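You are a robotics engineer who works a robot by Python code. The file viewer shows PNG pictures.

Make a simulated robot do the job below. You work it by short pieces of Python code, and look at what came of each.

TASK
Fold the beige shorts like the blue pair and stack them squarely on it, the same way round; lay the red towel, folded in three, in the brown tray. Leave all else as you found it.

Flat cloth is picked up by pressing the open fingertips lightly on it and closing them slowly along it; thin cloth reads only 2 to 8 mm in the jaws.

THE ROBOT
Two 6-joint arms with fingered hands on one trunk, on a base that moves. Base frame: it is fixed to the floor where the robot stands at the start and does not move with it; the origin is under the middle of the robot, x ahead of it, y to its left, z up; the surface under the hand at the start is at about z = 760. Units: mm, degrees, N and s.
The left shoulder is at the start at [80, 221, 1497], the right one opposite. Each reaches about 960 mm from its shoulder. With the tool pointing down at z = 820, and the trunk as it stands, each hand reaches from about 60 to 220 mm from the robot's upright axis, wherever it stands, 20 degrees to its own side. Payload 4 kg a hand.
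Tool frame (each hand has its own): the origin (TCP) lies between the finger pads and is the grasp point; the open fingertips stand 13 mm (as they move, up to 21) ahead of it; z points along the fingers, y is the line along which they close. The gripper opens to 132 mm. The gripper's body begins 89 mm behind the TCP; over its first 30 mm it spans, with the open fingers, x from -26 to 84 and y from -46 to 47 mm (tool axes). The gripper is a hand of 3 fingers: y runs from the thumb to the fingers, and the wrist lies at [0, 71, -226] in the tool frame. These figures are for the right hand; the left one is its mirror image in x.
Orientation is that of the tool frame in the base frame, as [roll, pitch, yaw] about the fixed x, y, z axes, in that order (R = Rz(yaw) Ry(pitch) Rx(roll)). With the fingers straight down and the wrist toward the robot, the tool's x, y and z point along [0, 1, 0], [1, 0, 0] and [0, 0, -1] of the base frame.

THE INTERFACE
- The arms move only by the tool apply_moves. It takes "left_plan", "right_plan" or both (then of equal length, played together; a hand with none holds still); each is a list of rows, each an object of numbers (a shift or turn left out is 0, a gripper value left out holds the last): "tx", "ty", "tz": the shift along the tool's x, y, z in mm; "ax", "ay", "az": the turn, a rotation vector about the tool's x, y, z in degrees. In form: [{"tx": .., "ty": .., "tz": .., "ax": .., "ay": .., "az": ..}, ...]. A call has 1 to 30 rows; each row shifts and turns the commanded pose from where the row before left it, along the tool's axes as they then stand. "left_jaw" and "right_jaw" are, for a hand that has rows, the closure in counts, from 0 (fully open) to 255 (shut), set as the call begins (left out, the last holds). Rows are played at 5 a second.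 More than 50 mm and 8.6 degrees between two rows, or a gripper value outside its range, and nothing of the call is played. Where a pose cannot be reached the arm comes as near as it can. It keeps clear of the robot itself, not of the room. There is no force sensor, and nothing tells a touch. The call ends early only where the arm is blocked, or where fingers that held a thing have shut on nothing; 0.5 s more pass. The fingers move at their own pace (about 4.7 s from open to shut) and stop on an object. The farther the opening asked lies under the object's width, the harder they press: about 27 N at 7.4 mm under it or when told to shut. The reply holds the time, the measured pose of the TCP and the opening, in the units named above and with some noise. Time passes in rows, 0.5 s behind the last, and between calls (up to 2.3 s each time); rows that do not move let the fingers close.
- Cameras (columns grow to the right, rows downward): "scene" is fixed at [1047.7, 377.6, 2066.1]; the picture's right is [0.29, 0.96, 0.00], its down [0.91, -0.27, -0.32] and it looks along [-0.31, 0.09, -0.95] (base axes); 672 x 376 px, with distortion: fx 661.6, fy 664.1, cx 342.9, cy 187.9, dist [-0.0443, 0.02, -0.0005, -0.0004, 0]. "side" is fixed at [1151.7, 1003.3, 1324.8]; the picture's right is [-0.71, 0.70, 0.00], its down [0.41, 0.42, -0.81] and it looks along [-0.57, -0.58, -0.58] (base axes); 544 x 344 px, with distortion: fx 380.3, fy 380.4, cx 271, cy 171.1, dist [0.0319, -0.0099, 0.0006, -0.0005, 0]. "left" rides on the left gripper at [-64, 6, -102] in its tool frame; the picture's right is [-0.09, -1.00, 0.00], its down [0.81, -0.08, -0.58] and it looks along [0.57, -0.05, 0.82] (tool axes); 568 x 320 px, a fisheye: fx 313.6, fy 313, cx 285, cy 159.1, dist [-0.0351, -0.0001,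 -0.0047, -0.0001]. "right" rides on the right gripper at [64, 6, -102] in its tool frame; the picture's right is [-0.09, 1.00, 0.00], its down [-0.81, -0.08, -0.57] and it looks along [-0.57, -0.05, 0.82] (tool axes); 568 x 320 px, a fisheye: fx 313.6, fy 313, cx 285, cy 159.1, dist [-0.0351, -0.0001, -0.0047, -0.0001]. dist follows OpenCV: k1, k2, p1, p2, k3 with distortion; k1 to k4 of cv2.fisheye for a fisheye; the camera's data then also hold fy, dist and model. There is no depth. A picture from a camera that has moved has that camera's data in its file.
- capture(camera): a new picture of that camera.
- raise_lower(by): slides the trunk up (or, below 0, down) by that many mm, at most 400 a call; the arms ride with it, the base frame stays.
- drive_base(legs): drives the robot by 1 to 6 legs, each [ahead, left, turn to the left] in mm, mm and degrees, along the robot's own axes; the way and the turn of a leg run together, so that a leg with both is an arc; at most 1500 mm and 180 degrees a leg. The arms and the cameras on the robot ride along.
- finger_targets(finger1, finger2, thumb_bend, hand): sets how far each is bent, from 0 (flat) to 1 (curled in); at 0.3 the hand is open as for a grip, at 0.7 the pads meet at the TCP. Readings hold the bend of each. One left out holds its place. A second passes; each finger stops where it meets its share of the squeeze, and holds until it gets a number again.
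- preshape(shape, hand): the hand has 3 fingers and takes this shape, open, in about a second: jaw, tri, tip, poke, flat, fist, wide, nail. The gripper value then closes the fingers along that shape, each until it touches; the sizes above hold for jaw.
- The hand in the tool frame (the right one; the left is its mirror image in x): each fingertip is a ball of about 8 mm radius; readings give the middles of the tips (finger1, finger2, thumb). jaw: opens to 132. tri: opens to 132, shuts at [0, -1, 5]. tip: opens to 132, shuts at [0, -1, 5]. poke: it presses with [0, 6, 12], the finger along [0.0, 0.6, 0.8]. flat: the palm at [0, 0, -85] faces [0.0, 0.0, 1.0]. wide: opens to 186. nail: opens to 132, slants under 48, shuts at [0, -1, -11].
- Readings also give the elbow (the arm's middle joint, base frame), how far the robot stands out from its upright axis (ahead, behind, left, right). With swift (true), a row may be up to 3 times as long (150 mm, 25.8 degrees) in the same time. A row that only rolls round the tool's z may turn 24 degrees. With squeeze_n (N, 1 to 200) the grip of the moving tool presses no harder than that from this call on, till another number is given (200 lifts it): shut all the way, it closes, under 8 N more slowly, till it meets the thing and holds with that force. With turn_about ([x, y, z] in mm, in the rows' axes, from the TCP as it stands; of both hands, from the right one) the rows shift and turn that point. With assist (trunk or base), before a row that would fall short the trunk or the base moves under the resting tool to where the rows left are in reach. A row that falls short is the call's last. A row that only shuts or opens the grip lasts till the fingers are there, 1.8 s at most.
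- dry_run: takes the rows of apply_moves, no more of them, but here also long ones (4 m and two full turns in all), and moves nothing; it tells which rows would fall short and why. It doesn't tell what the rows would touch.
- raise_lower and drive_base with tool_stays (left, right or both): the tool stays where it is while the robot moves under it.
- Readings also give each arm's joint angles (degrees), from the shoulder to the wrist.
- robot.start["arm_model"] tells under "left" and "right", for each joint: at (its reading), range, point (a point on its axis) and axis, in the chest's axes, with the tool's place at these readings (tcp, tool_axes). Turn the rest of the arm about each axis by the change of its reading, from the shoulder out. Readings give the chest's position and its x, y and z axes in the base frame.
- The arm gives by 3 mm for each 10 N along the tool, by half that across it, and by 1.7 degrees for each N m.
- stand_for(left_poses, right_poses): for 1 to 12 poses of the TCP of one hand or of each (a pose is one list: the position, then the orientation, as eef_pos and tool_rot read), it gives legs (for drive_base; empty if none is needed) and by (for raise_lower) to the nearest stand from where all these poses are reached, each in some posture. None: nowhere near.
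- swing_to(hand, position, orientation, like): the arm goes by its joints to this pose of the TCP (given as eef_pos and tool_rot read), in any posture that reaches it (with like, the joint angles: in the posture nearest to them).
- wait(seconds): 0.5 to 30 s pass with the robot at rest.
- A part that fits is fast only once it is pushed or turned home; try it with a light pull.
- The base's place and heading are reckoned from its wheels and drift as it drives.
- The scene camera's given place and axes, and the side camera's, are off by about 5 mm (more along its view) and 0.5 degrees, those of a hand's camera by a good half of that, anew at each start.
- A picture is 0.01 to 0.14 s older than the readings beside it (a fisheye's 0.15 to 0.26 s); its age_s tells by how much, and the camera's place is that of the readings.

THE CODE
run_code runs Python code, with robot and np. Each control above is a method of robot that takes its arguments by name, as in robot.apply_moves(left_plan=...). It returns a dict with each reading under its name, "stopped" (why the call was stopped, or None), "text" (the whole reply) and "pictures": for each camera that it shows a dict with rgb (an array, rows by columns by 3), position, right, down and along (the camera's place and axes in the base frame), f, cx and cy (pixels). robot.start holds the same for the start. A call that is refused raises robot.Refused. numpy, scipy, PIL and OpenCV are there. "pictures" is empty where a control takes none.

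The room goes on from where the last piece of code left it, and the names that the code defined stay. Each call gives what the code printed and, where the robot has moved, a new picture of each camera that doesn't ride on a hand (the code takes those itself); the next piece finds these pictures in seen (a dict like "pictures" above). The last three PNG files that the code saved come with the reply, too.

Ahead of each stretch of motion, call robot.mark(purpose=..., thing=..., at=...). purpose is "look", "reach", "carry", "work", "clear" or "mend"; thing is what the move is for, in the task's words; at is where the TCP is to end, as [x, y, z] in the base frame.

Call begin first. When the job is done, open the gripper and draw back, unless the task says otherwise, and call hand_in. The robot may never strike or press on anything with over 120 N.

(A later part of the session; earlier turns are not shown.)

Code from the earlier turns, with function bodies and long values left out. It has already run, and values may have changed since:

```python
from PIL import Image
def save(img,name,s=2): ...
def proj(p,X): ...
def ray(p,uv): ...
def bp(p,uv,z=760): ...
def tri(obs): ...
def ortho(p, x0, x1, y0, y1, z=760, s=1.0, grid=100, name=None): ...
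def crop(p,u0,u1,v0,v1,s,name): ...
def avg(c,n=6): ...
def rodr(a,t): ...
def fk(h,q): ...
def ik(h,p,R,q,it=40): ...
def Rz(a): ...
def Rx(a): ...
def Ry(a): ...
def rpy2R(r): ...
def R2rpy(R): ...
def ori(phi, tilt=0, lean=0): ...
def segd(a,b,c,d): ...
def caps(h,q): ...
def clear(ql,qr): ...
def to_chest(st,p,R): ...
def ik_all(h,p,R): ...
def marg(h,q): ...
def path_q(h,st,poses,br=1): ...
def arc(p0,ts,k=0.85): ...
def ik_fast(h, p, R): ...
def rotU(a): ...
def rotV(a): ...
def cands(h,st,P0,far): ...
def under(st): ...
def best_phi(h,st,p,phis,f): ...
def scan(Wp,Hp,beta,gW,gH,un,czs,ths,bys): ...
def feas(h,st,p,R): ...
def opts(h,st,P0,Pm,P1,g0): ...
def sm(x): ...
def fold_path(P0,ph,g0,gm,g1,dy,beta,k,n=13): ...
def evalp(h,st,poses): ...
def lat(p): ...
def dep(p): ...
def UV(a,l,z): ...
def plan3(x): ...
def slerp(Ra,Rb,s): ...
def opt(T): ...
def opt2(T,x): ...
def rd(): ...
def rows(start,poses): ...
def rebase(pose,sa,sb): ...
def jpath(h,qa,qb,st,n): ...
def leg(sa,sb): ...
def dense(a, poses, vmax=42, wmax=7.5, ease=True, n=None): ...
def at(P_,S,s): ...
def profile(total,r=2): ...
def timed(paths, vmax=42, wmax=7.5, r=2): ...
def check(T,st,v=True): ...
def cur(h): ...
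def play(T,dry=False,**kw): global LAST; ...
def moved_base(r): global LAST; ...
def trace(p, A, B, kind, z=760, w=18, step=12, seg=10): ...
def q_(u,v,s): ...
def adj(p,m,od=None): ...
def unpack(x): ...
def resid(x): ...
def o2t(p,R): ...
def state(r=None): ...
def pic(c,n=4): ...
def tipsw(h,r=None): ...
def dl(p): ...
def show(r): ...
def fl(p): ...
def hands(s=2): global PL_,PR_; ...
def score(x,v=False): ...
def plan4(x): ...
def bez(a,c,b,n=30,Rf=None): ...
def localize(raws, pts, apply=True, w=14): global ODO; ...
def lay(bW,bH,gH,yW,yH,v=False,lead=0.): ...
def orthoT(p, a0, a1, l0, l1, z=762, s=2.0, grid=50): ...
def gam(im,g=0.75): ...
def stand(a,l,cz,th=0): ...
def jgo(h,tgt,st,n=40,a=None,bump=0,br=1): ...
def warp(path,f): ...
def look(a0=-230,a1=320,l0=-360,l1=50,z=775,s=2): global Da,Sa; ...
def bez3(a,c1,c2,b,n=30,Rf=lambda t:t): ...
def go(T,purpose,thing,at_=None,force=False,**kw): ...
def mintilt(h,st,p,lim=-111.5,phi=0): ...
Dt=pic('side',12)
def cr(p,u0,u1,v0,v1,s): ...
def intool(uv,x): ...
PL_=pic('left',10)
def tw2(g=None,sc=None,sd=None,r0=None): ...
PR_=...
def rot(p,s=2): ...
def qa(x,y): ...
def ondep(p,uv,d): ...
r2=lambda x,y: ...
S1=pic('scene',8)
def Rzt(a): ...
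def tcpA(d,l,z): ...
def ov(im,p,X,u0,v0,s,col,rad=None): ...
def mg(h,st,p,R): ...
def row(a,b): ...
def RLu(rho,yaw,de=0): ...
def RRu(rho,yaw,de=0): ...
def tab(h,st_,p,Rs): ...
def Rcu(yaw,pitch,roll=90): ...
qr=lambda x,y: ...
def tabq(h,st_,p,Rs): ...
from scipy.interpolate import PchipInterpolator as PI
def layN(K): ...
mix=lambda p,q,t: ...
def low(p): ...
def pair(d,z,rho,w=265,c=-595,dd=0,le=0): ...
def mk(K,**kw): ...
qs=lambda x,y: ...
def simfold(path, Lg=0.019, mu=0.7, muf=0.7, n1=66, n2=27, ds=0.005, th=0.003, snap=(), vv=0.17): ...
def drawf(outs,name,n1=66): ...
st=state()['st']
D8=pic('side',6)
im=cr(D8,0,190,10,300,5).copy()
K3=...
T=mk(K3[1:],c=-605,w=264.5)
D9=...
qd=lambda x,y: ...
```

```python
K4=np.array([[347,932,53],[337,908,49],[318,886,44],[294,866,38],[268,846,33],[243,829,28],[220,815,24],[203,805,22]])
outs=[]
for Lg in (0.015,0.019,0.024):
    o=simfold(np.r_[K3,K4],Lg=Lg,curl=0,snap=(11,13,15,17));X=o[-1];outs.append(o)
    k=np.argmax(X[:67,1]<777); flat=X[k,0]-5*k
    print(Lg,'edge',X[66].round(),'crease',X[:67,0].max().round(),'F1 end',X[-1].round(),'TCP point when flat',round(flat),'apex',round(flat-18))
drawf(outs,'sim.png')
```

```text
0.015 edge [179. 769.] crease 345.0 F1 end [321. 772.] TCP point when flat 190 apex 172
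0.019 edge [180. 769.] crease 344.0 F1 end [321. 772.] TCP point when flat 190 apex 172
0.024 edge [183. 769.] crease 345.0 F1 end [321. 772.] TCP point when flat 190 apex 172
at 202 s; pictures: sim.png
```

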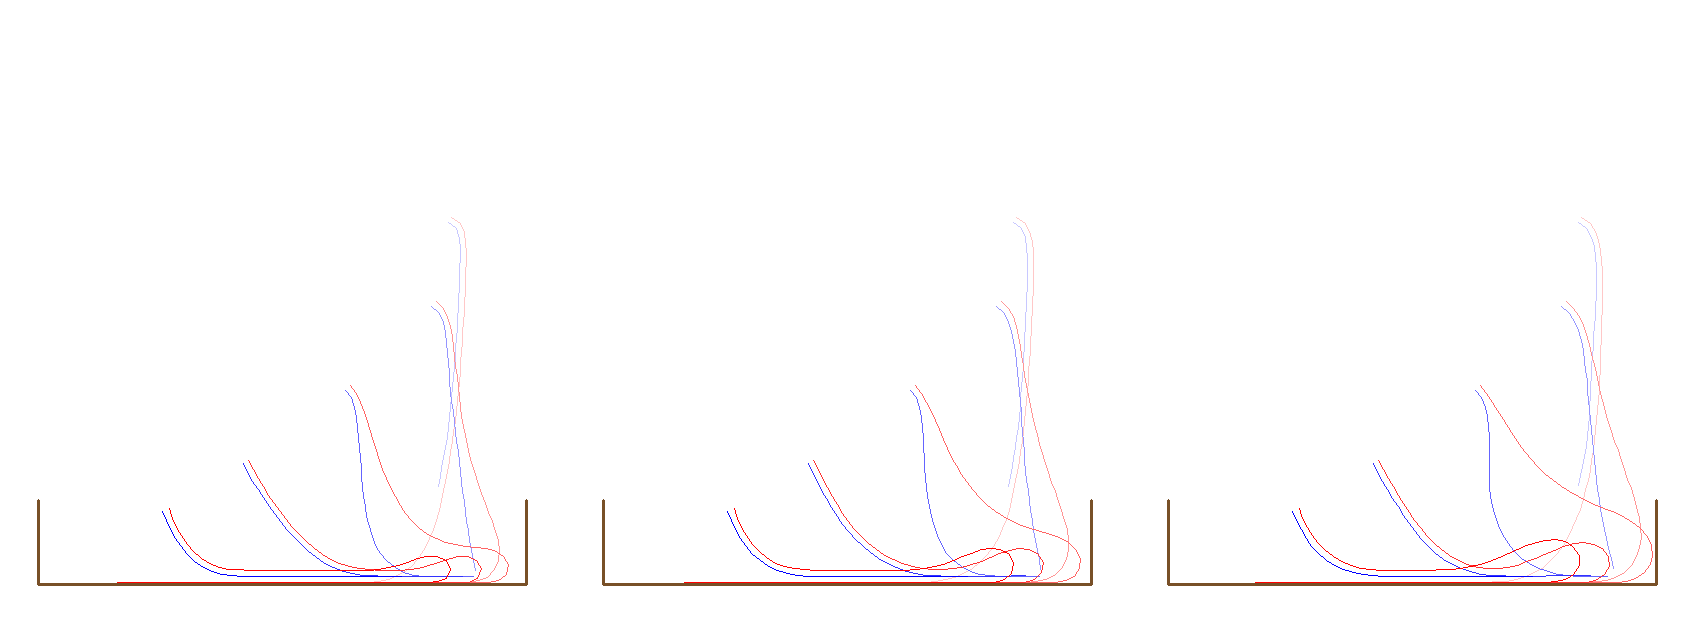

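```python
K4=np.array([[346,934,53],[337,911,49],[318,890,44],[294,870,38],[268,850,33],[244,832,28],[224,818,24],[210,809,22.5],[203,805,22]])
ts=np.linspace(0,1,len(K4)+1)[1:]
ps=[pair(*k,w=264.5,c=-605+4*t,dd=2.5*t) for k,t in zip(K4,ts)]
T={'left':[p[0] for p in ps],'right':[p[1] for p in ps]};check(T,st)
if go(T,'work','red towel (fold it in three in the tray)'):
    D9=pic('side',4);hands(2);Image.fromarray(cr(D9,0,190,110,310,7)).save('d1.png')
```

```text
left 9 rows; Lmax 701 margin 21.8 max dq [0.24 1.47 4.9  2.22 3.65 0.28] zmin 805.0 end [-16.87  35.21  41.12   6.85 -93.22  21.65]
right 9 rows; Lmax 698 margin 19.5 max dq [0.08 1.55 4.87 0.45 4.16 0.09] zmin 805.0 end [ -1.21  33.9   43.48  -1.35 -95.54  -4.13]
clear [69, 69, 69, 69, 69, 69, 69, 69, 69]
t 204.6 stopped None stand [ 325.88  314.81   -1.68 1440.2 ]
  left pos [975.67 351.74 804.3 ] dl [ 207.39 -469.83  804.3 ] err [ 1.96 -0.96 -0.7 ] gap 0.0 bend [0.72, 0.72, 0.69] 
     tips [[-11.5, 2.4, 5.8], [11.5, 2.8, 5.1], [0.0, -8.7, 3.0]] tipz [799.79 800.67 798.25] q [-16.9  33.5  44.8   6.6 -94.7  22.1]
  right pos [987.17  88.43 803.7 ] dl [ 201.64 -733.33  803.7 ] err [ 1.15 -0.   -1.3 ] gap 0.0 bend [0.73, 0.72, 0.68] 
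     tips [[11.8, 0.7, 4.7], [-11.6, 2.5, 4.2], [-0.1, -9.3, 2.7]] tipz [799.58 800.76 797.73] q [ -1.6  32.8  46.   -1.4 -96.6  -4. ]
at 205 s; pictures: scene, side, left.png, right.png, d1.png
```

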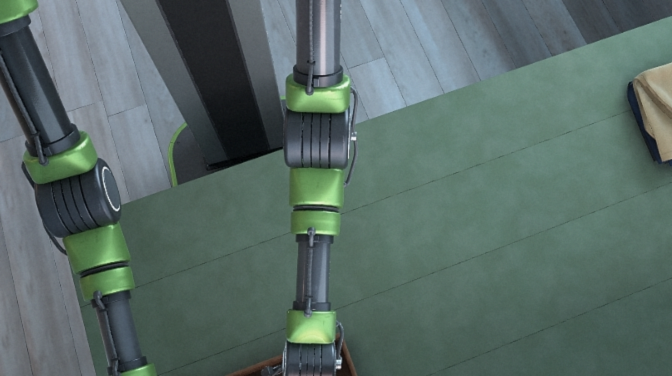

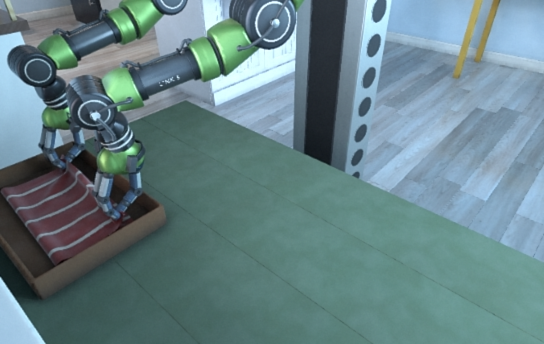

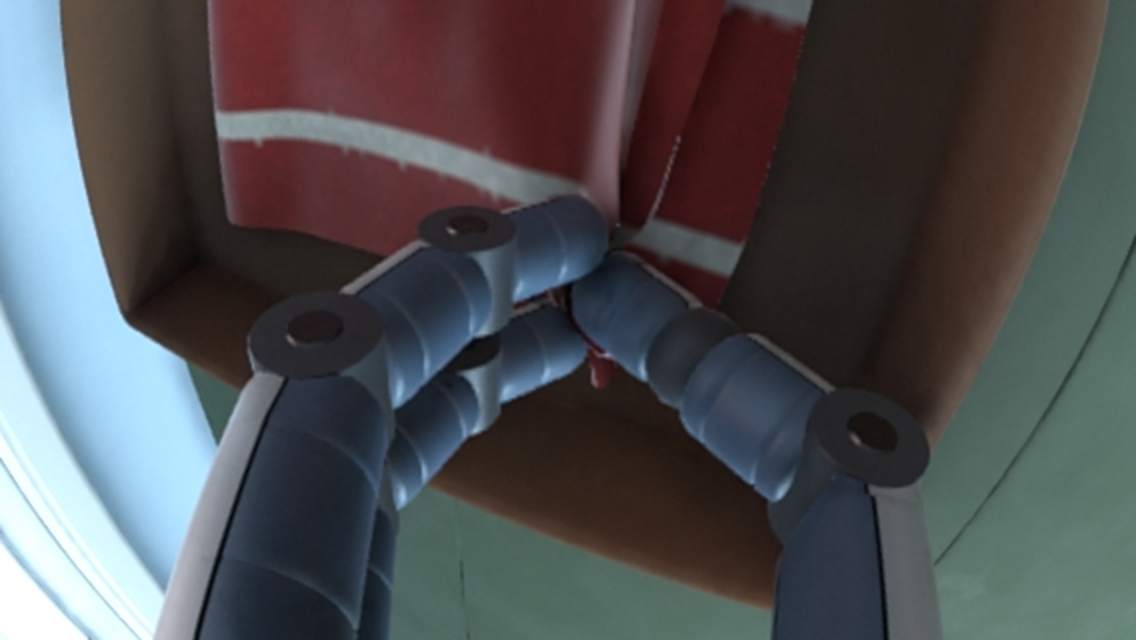

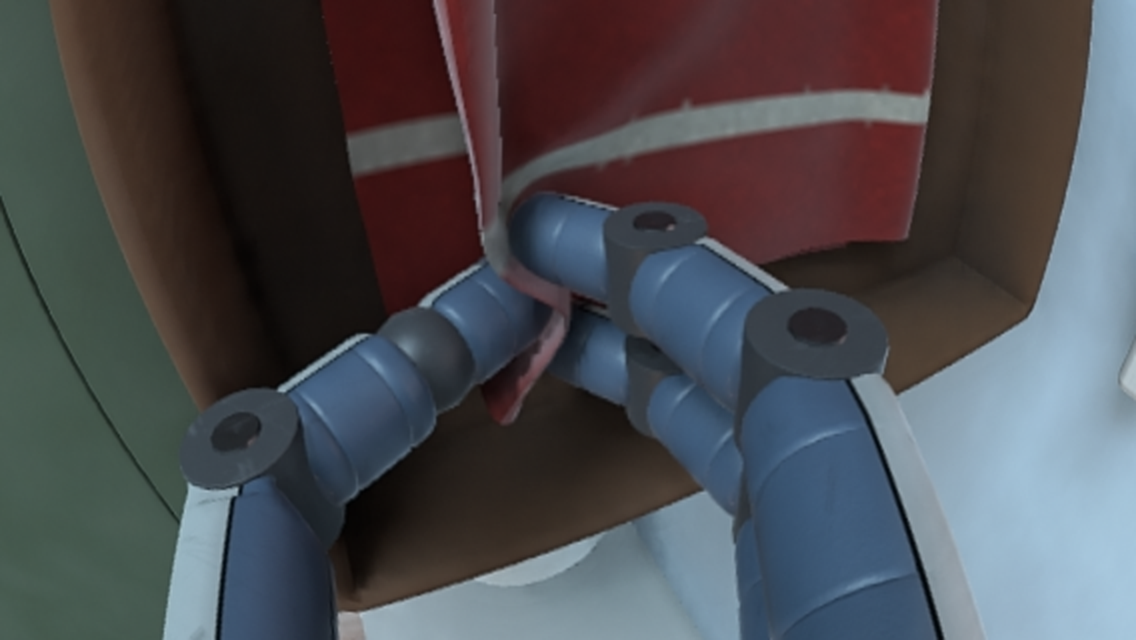

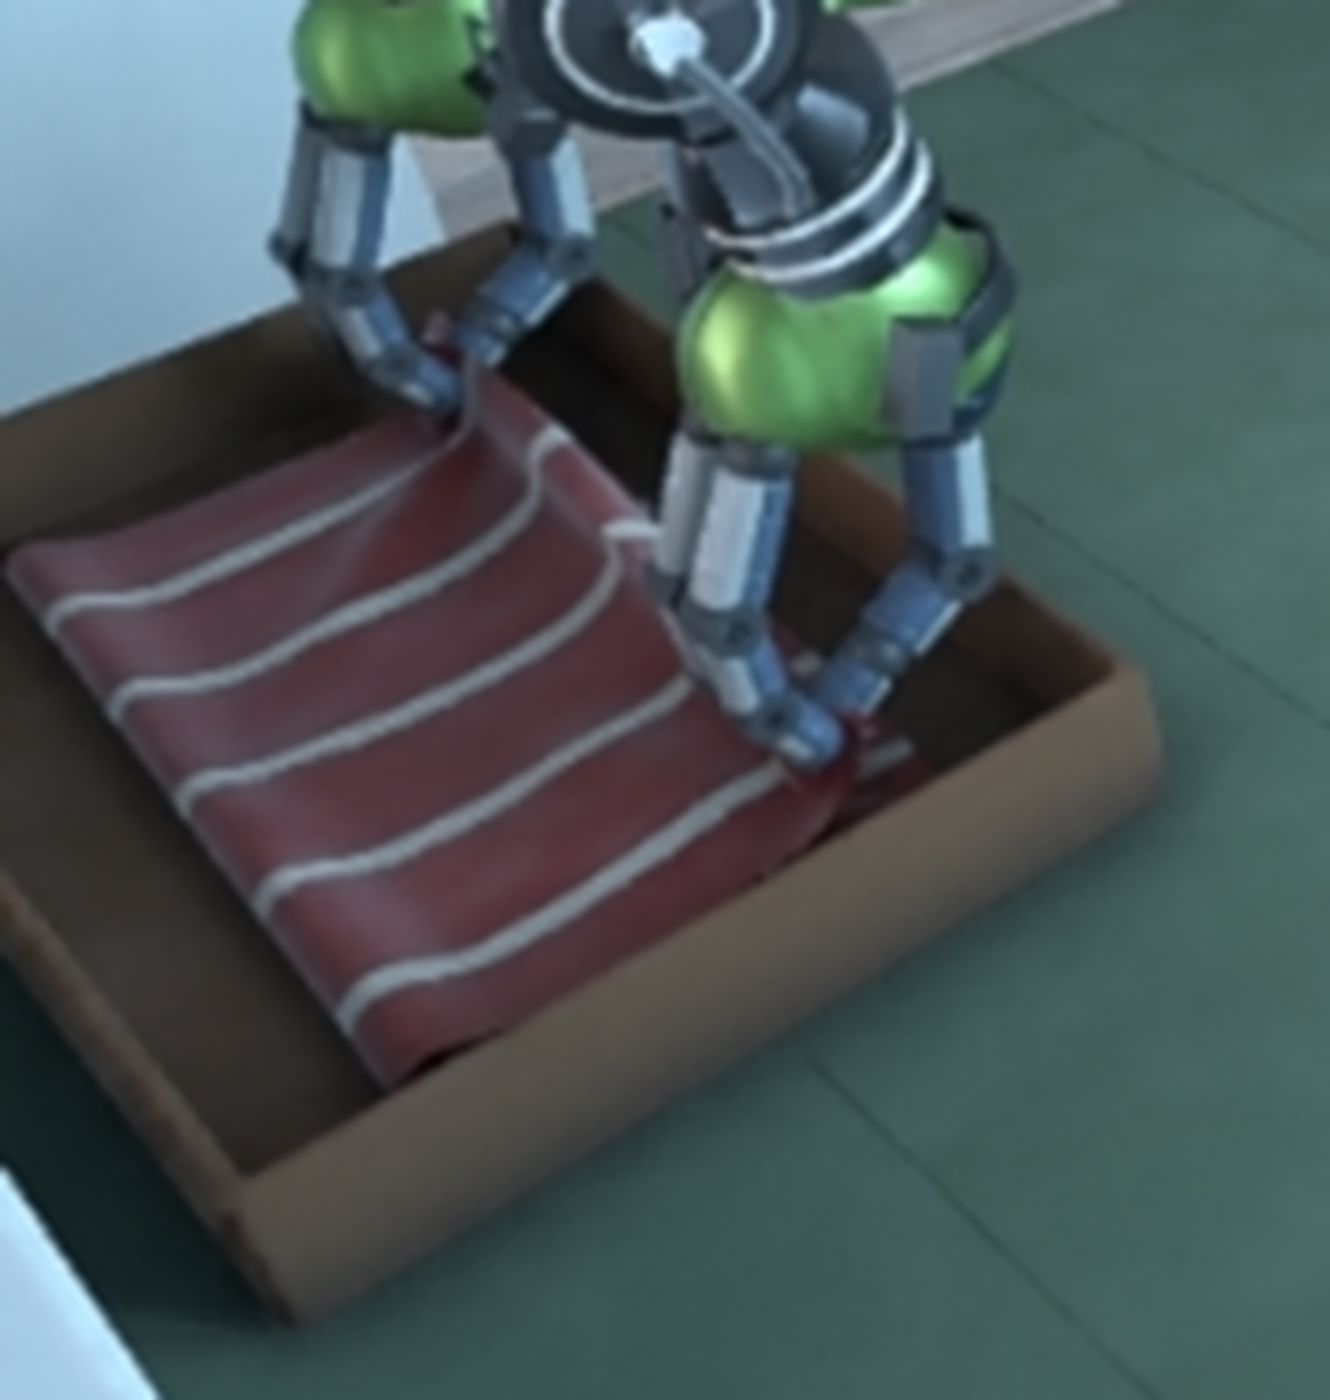

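```python
qd=lambda x,y: np.array([(x+.5)/7-.5,110+(y+.5)/7-.5])
print('crease',[dl(bp(D9,qd(*p),778)).round().tolist()[:2] for p in ((5,560),(50,630),(115,715),(183,812),(262,915),(345,1030))])
print('hand crease',dl(bp(PL_,q_(228,220,2),782)).round(),dl(bp(PR_,q_(908,238,2),782)).round())
print('hem',[dl(bp(PL_,q_(*p,2),769)).round().tolist() for p in ((808,15),(738,260))],[dl(bp(PR_,q_(*p,2),769)).round().tolist() for p in ((325,10),(350,155),(385,310))])
X,e=tri([(D9,qd(968,572)),(PL_,q_(872,432,2))]);print('knuckle',dl(X),e,cur('left')[1].T@(X-state()['left'][0]))
print('rim',[dl(bp(PL_,q_(*p,2),811)).round().tolist() for p in ((1104,10),(1040,235),(127,320))],[dl(bp(PR_,q_(*p,2),811)).round().tolist() for p in ((55,10),(130,270),(1030,315),(345,610))])
print('pleat ends',dl(tri([(PL_,q_(603,385,2)),(D9,qd(868,728))])[0]),dl(tri([(PR_,q_(505,420,2)),(D9,qd(440,318))])[0]))
```

```text
crease [[327.0, -774.0], [330.0, -723.0], [332.0, -664.0], [336.0, -602.0], [338.0, -541.0], [341.0, -480.0]]
hand crease [ 341. -443.  782.] [ 329. -765.  782.]
hem [[177.0, -527.0, 769.0], [180.0, -468.0, 769.0]] [[171.0, -678.0, 769.0], [170.0, -709.0, 769.0], [168.0, -748.0, 769.0]]
knuckle [ 147.06 -471.84  821.94] [2.1, 2.1] [ -2.   -49.33 -38.95]
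rim [[133.0, -547.0, 811.0], [133.0, -510.0, 811.0], [391.0, -401.0, 811.0]] [[133.0, -662.0, 811.0], [132.0, -703.0, 811.0], [391.0, -799.0, 811.0], [135.0, -798.0, 811.0]]
pleat ends [ 197.07 -450.43  806.2 ] [ 183.4  -749.12  814.7 ]
at 205 s; pictures: none, as the robot has not moved
```

```python
K5=np.array([[205,806,22],[207.5,807.5,22],[210,809.5,22],[211,811,22],[211,811.5,22],[205,816,22],[194,825,22.5],[178,838,24],[158,856,28],[135,879,34],[112,903,40],[96,921,44],[90,928,46]])
ps=[pair(*k,w=264.5+2*min(i,5),c=-601,dd=2.5) for i,k in enumerate(K5)]
T={'left':[p[0] for p in ps],'right':[p[1] for p in ps]};check(T,st)
if go(T,'clear','red towel',left_jaw=195,right_jaw=195):
    D9=pic('side',6);hands(2);Image.fromarray(cr(D9,0,190,110,310,7)).save('d1.png')
```

```text
left 13 rows; Lmax 700 margin 9.7 max dq [ 2.87  6.87 12.56  2.83  3.57  2.26] zmin 806.0 end [ -27.93    1.39  106.23   -3.24 -102.73   32.51]
right 13 rows; Lmax 698 margin 8.1 max dq [ 0.68  7.46 13.19  0.64  3.65  0.53] zmin 806.0 end [   2.     -2.15  110.22    0.73 -102.32   -7.23]
clear [69, 71, 73, 75, 77, 79, 79, 79, 79, 79, 79, 79, 79]
t 208.5 stopped None stand [ 325.88  314.81   -1.68 1440.2 ]
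  left pos [861.19 349.89 926.7 ] dl [  93.03 -464.19  926.7 ] err [ 0.55 -0.4  -1.3 ] gap 31.5 bend [0.61, 0.6, 0.6] 
     tips [[-12.6, 22.5, 4.6], [11.5, 23.8, 4.2], [0.0, -25.1, 4.1]] tipz [939.69 940.77 905.85] q [ -27.8    0.8  107.2   -3.1 -102.9   32.5]
  right pos [874.39  75.5  927.8 ] dl [  88.25 -738.85  927.8 ] err [ 0.79 -0.55 -0.2 ] gap 31.5 bend [0.61, 0.6, 0.61] 
     tips [[12.1, 23.2, 5.1], [-11.6, 23.7, 5.7], [-0.1, -25.3, 4.6]] tipz [940.76 940.86 906.48] q [   1.5   -2.3  110.8    0.4 -102.7   -7.2]
at 208 s; pictures: scene, side, left.png, right.png, d1.png
```

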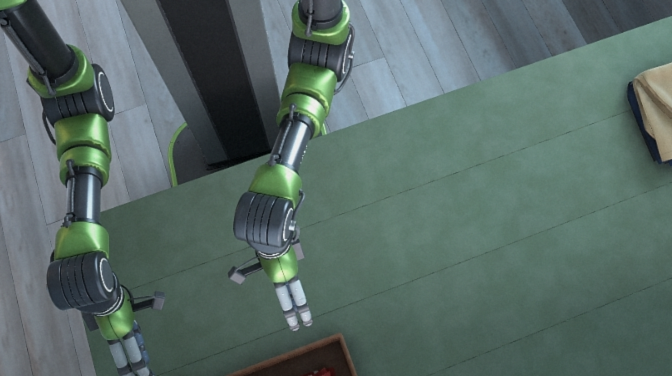

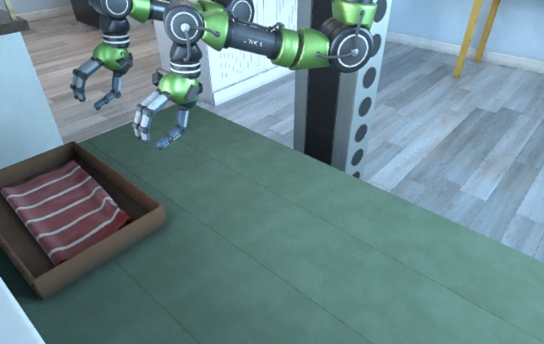

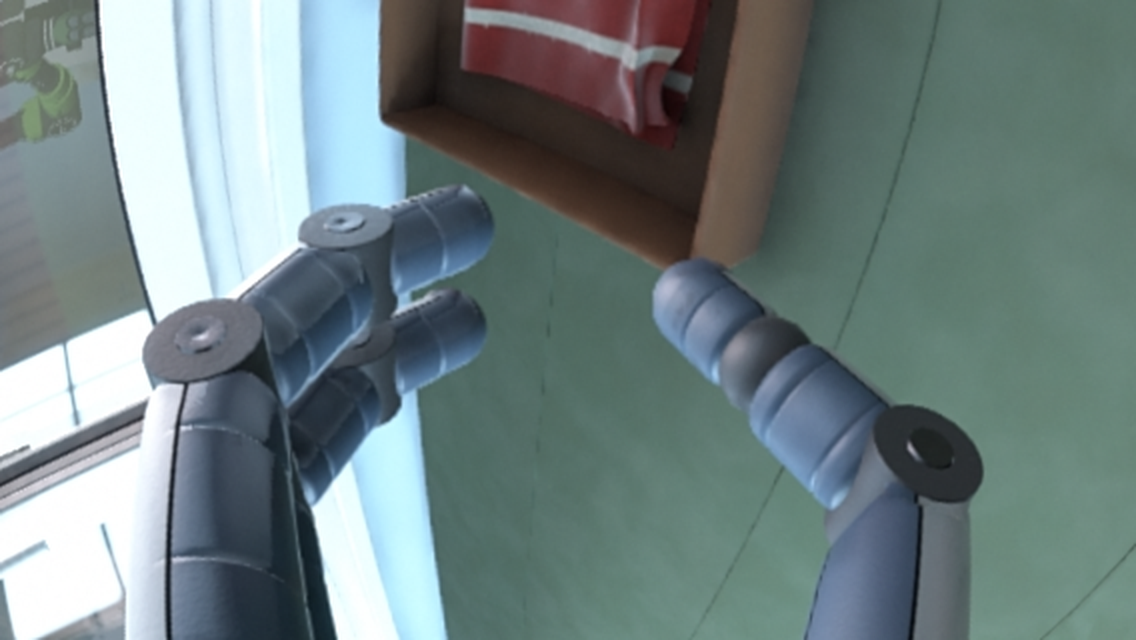

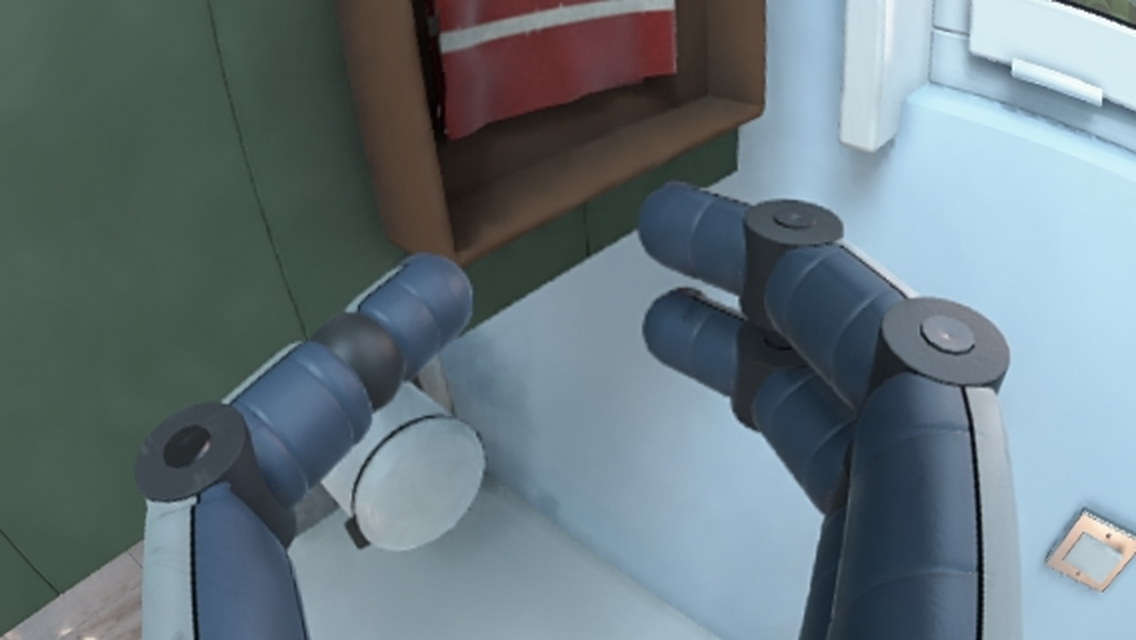

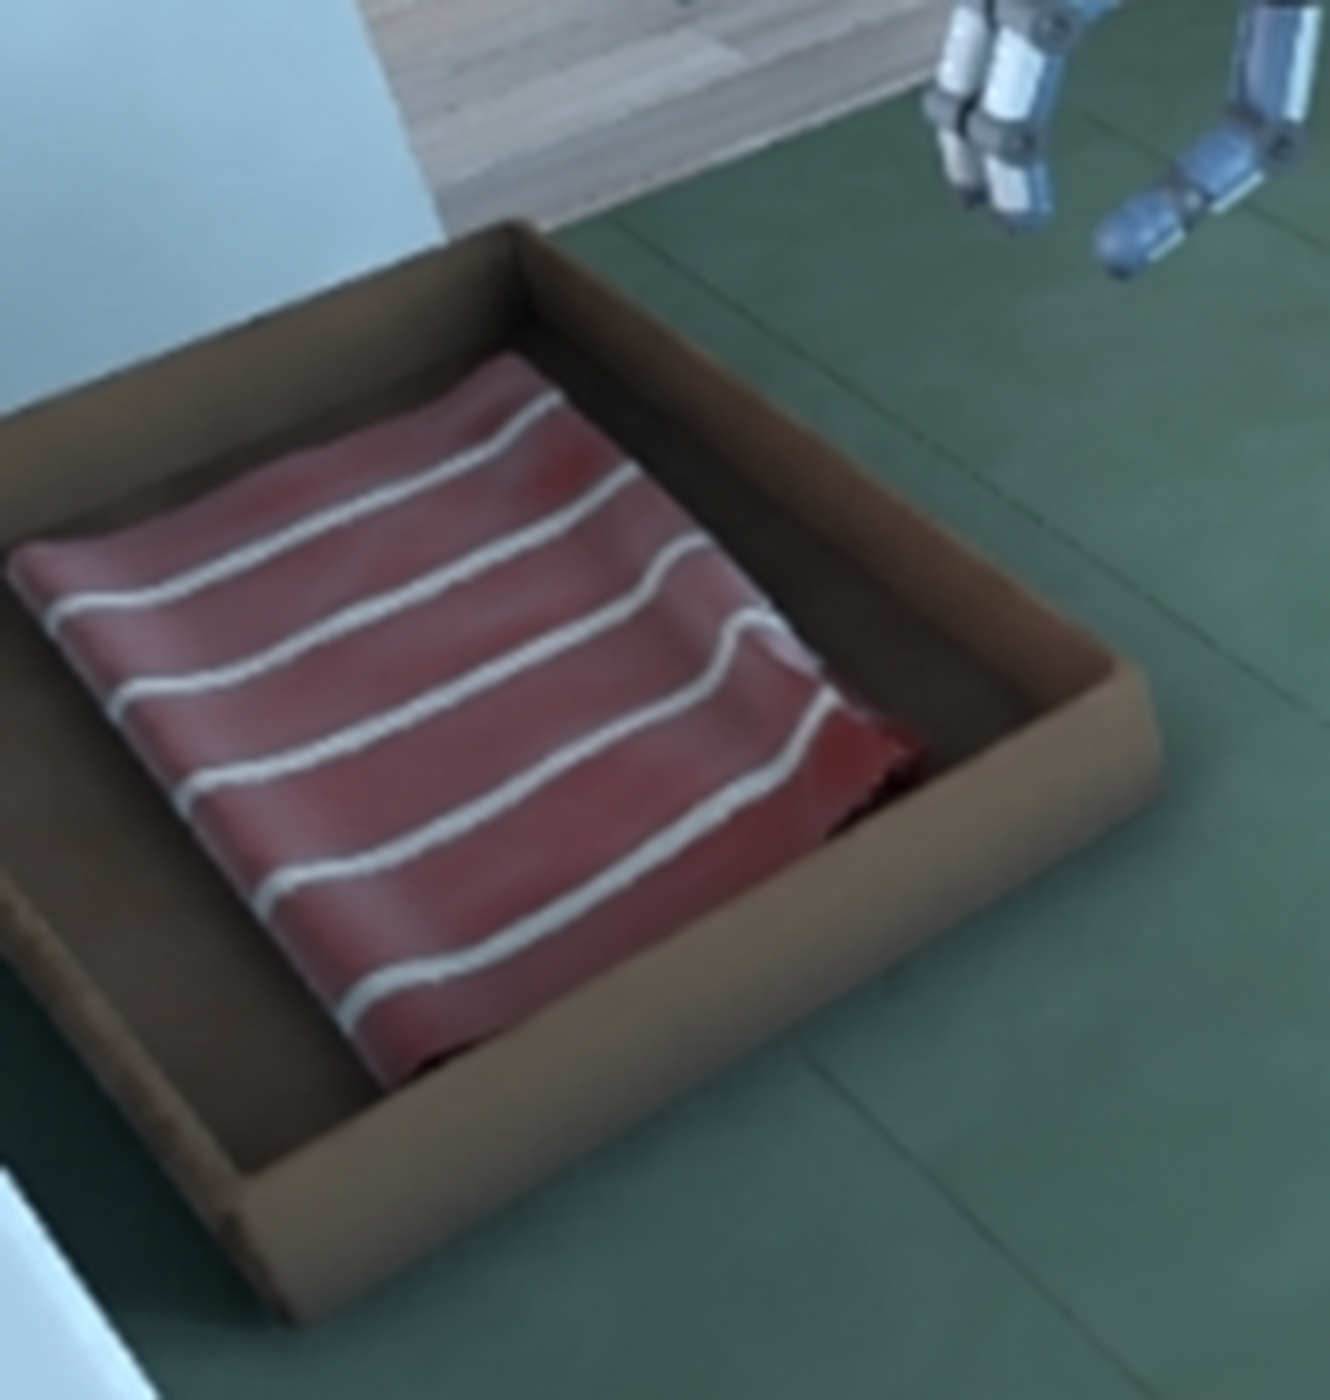

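```python
PL9=pic('left',8);PR9=pic('right',8);D9=pic('side',10);S9=pic('scene',8)
A_=np.rot90(gam(cr(PL9,215,375,0,90,9)),-1);B_=np.rot90(gam(cr(PR9,195,355,0,90,9)),1)
Image.fromarray(np.ascontiguousarray(np.hstack([A_,B_]))).save('d2.png')
for nm,l_,d_ in (('s1 ridge',(630,60),(826,697)),('corner ridge',(636,133),(897,745)),('far s1',(466,15),(345,1020))):
    X,e=tri([(PL9,q_(*l_,2)),(D9,qd(*d_))]);print(nm,dl(X).round(),e)
for nm,l_,d_ in (('near s5',(441,43),(558,398)),('near corner',(452,139),(510,352)),('far corner',(675,72),(8,555)),('far s5',(674,3),(52,618))):
    X,e=tri([(PR9,q_(*l_,2)),(D9,qd(*d_))]);print(nm,dl(X).round(),e)
print('hem corner L',dl(bp(PL9,q_(673,147,2),769)).round())
Image.fromarray(np.hstack([gam(cr(S9,590,672,50,180,8)),gam(cr(S9,270,370,246,376,8))])).save('d3.png')
```

```text
s1 ridge [ 193. -480.  799.] [0.6, 0.6]
corner ridge [ 188. -449.  795.] [1.5, 1.5]
far s1 [ 339. -479.  780.] [1.5, 1.5]
near s5 [ 165. -715.  785.] [1.0, 1.0]
near corner [ 163. -757.  785.] [0.7, 0.7]
far corner [ 326. -763.  784.] [1.4, 1.4]
far s5 [ 328. -720.  783.] [0.8, 0.8]
hem corner L [ 184. -438.  769.]
at 208 s; pictures: d2.png, d3.png
```

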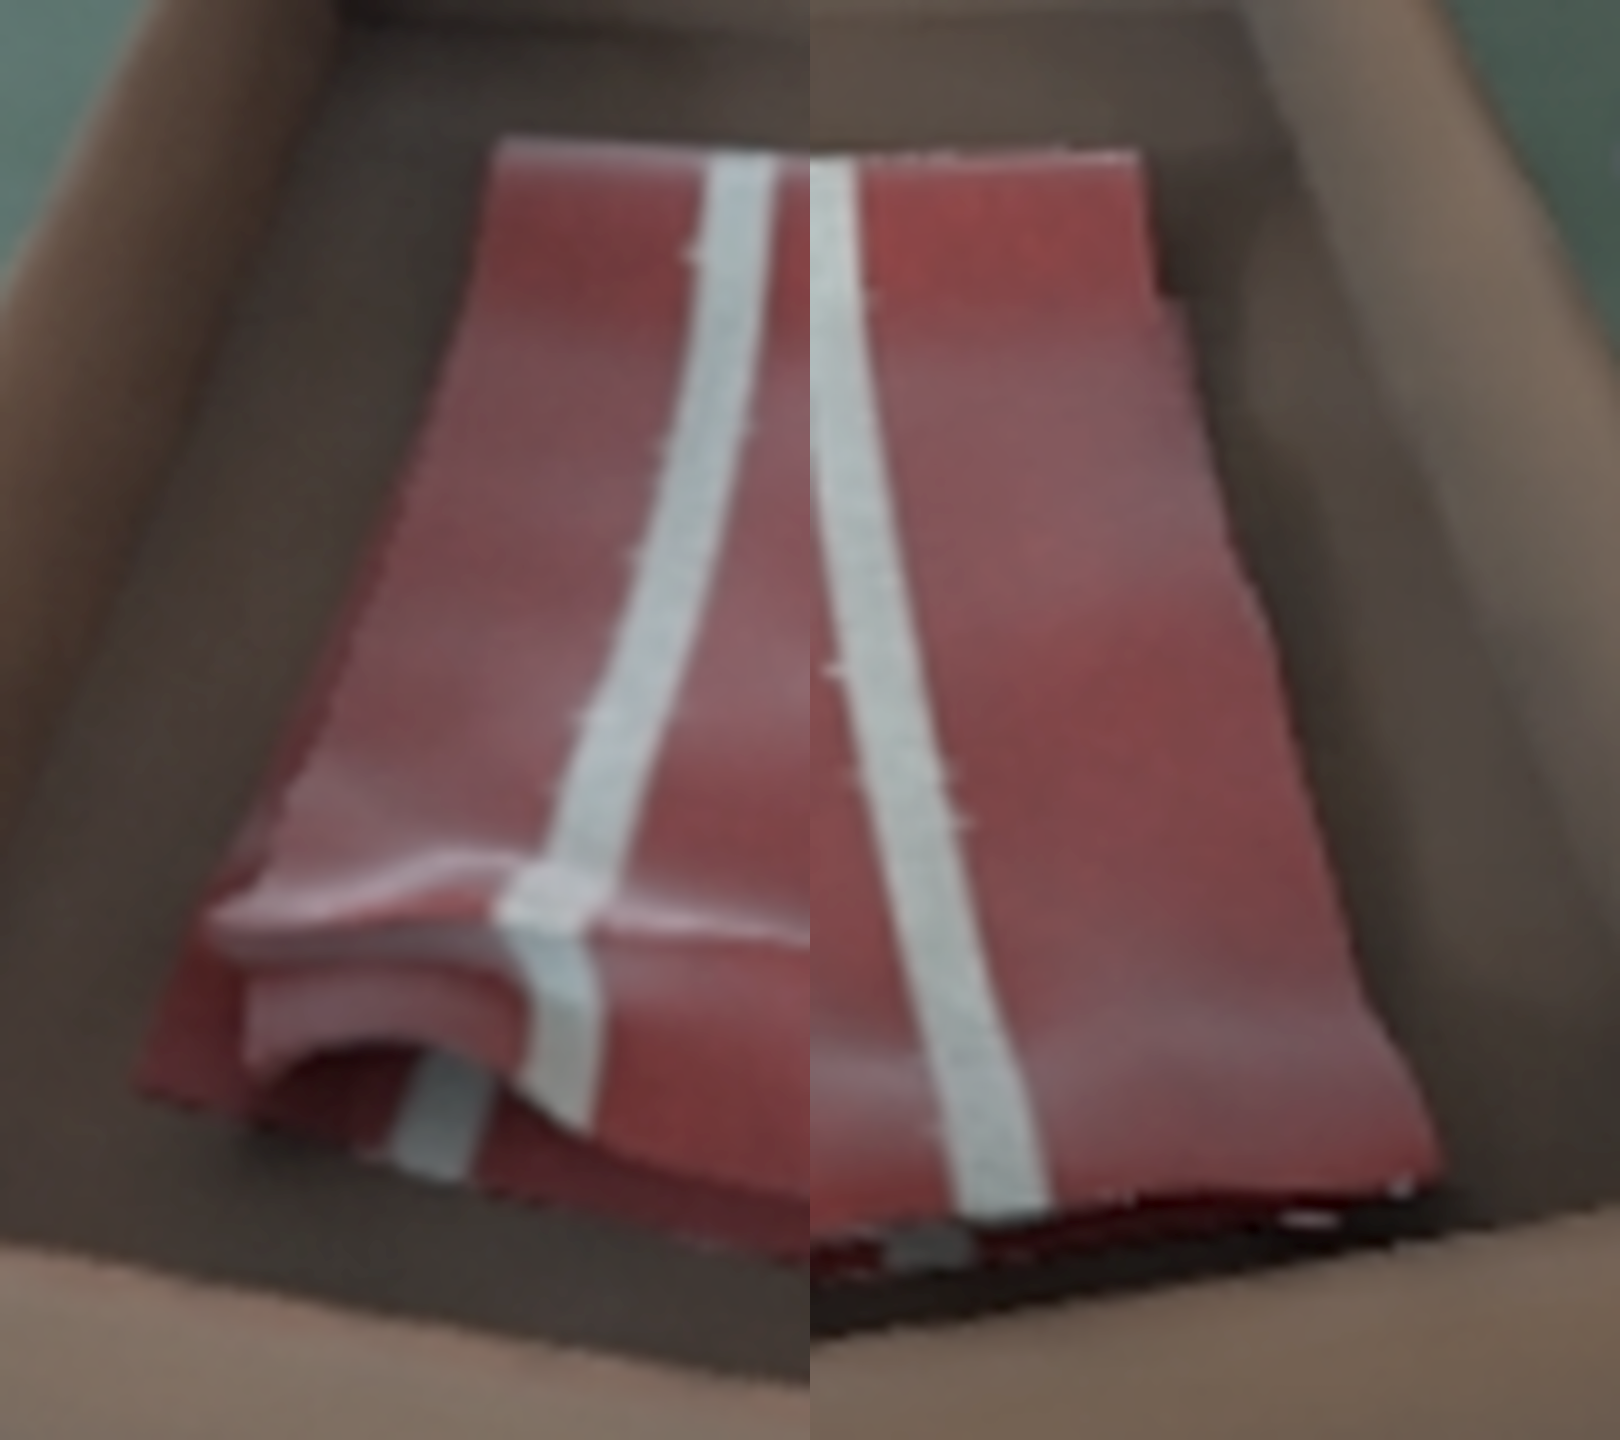

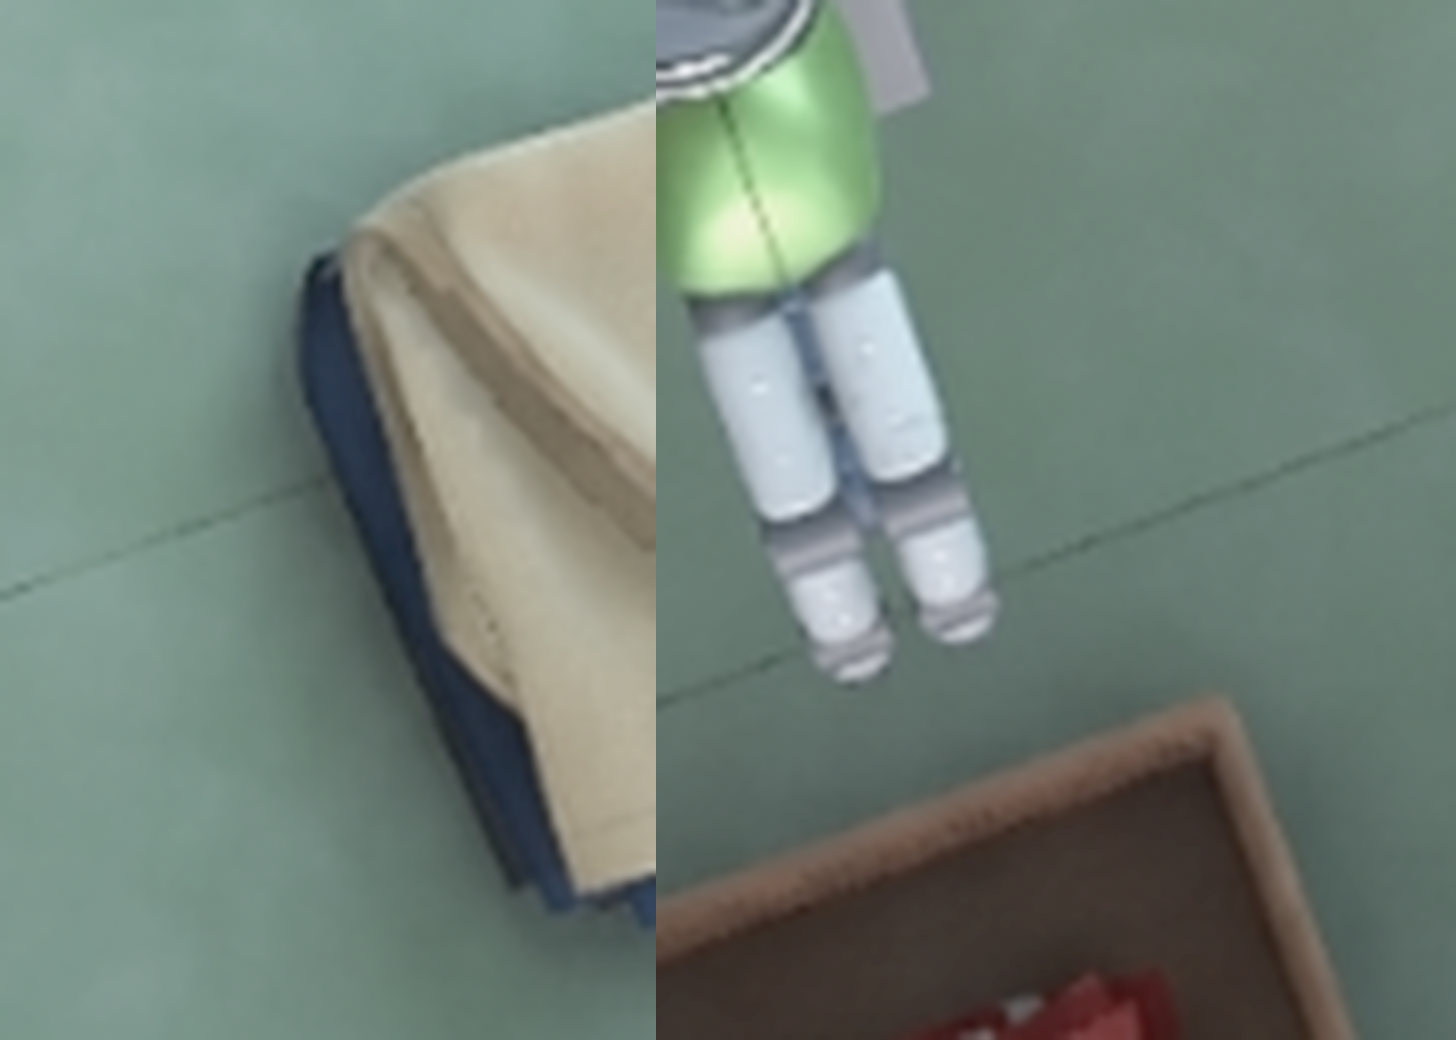

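```python
K6=np.array([[90,928,46],[50,960,53],[10,990,62]])
fK=PI([0,1,2],K6)
ts=np.linspace(0,1,9)[1:];ts=ts*ts*(3-2*ts)
ps=[pair(*fK(2*t),w=274.5+30*t,c=-601,dd=2.5) for t in ts]
T={'left':[p[0] for p in ps],'right':[p[1] for p in ps]};check(T,st)
go(T,'clear','red towel',left_jaw=0,right_jaw=0)
```

```text
left 8 rows; Lmax 487 margin 12.3 max dq [2.49 3.04 3.89 2.44 1.74 2.01] zmin 930.8 end [-40.73 -15.   126.24 -15.59 -95.53  42.5 ]
right 8 rows; Lmax 468 margin 12.8 max dq [1.55 3.6  4.05 1.05 3.11 1.44] zmin 930.8 end [  9.86 -21.38 131.17   5.59 -88.7  -14.38]
clear [80, 84, 88, 94, 99, 104, 108, 109]
t 210.5 stopped None stand [ 325.88  314.81   -1.68 1440.2 ]
  left pos [780.39 360.36 988.9 ] dl [  13.08 -448.46  988.9 ] err [ 0.56  0.33 -1.1 ] gap 131.5 bend [0.3, 0.3, 0.3] 
     tips [[-12.7, 74.1, 5.6], [11.5, 73.9, 4.8], [0.0, -75.1, 4.2]] tipz [1051.7  1051.9   920.62] q [-40.9 -15.5 126.8 -15.8 -95.5  42.7]
  right pos [794.96  55.78 989.9 ] dl [   7.71 -753.34  989.9 ] err [ 0.21 -0.08 -0.1 ] gap 131.5 bend [0.3, 0.3, 0.3] 
     tips [[12.1, 74.0, 6.1], [-12.5, 74.0, 5.8], [-0.2, -74.7, 4.1]] tipz [1052.19 1052.42  922.13] q [  9.6 -21.6 131.6   5.5 -88.8 -14.6]
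at 210 s; pictures: scene, side
```

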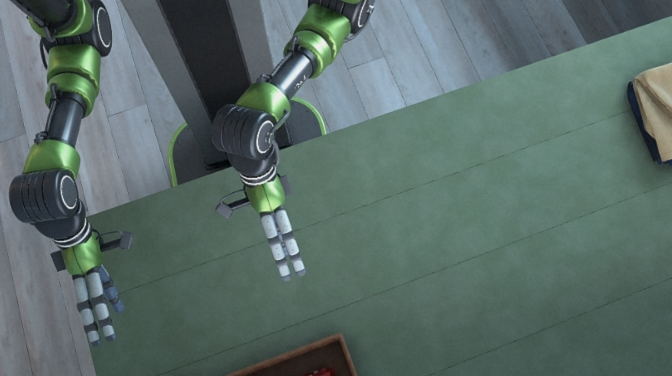

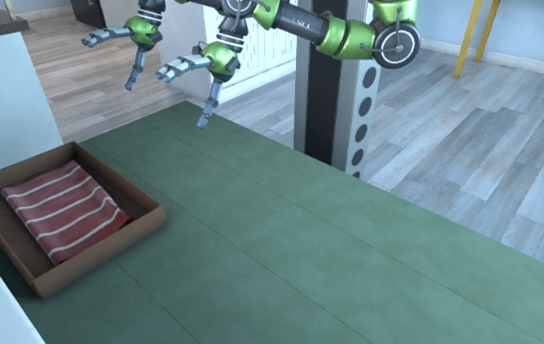

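```python
r=robot.capture(camera='side');print(r.get('left_finger_gap'),r.get('right_finger_gap'))
DA=pic('side',8);SA=pic('scene',6)
Image.fromarray(np.hstack([cr(DA,0,190,120,310,4),cr(Dt,0,190,120,310,4)])).save('d4.png')
print(np.abs(np.asarray(DA['rgb'],float)-np.asarray(D9['rgb'],float))[150:300,0:170].mean(), np.abs(np.asarray(SA['rgb'],float)-np.asarray(S1['rgb'],float))[55:175,615:672].mean())
```

```text
None None
0.8306797385620915 0.6991228070175438
at 210 s; pictures: d4.png
```

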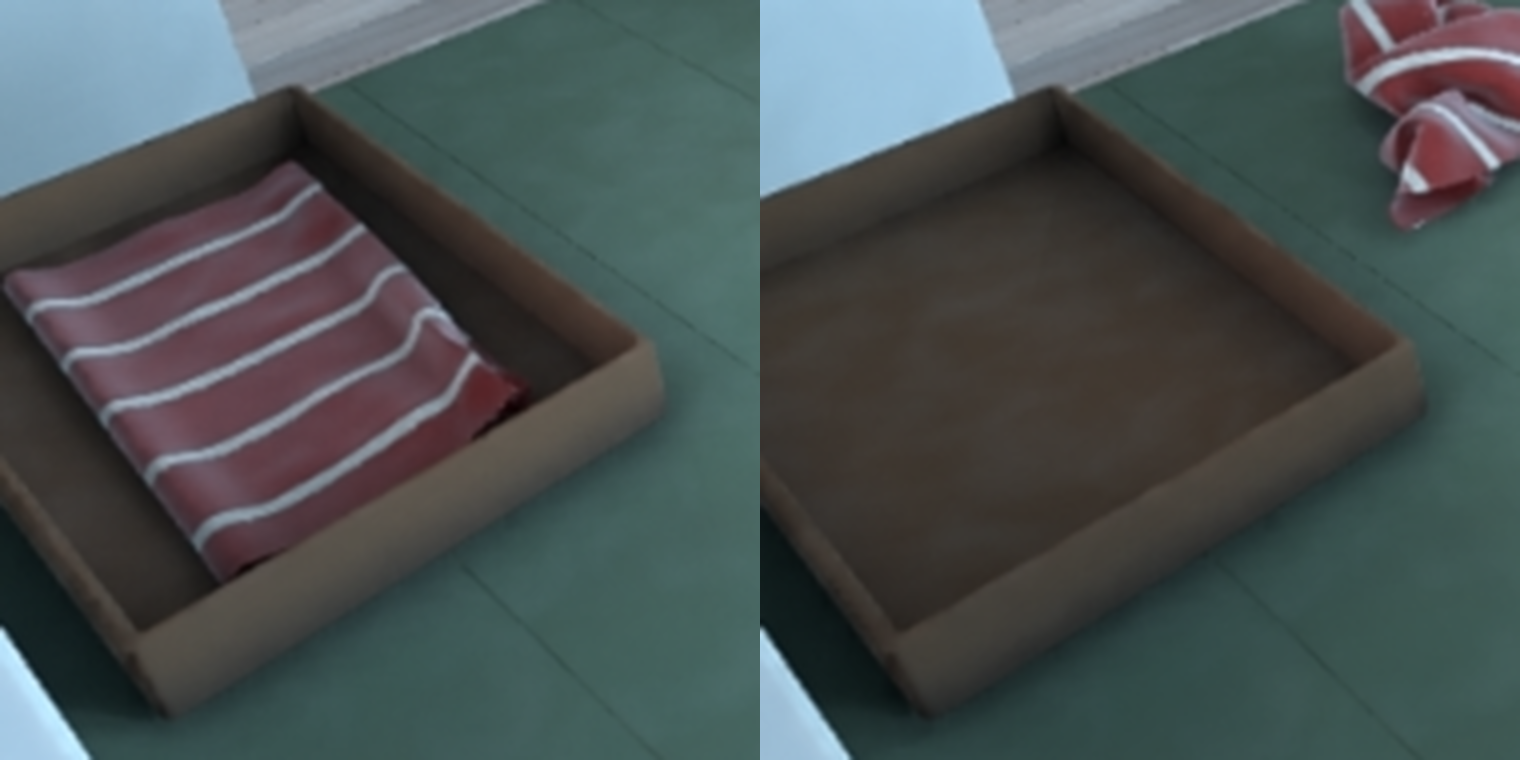

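Request:
hand_in()

```text
Handed in.
```

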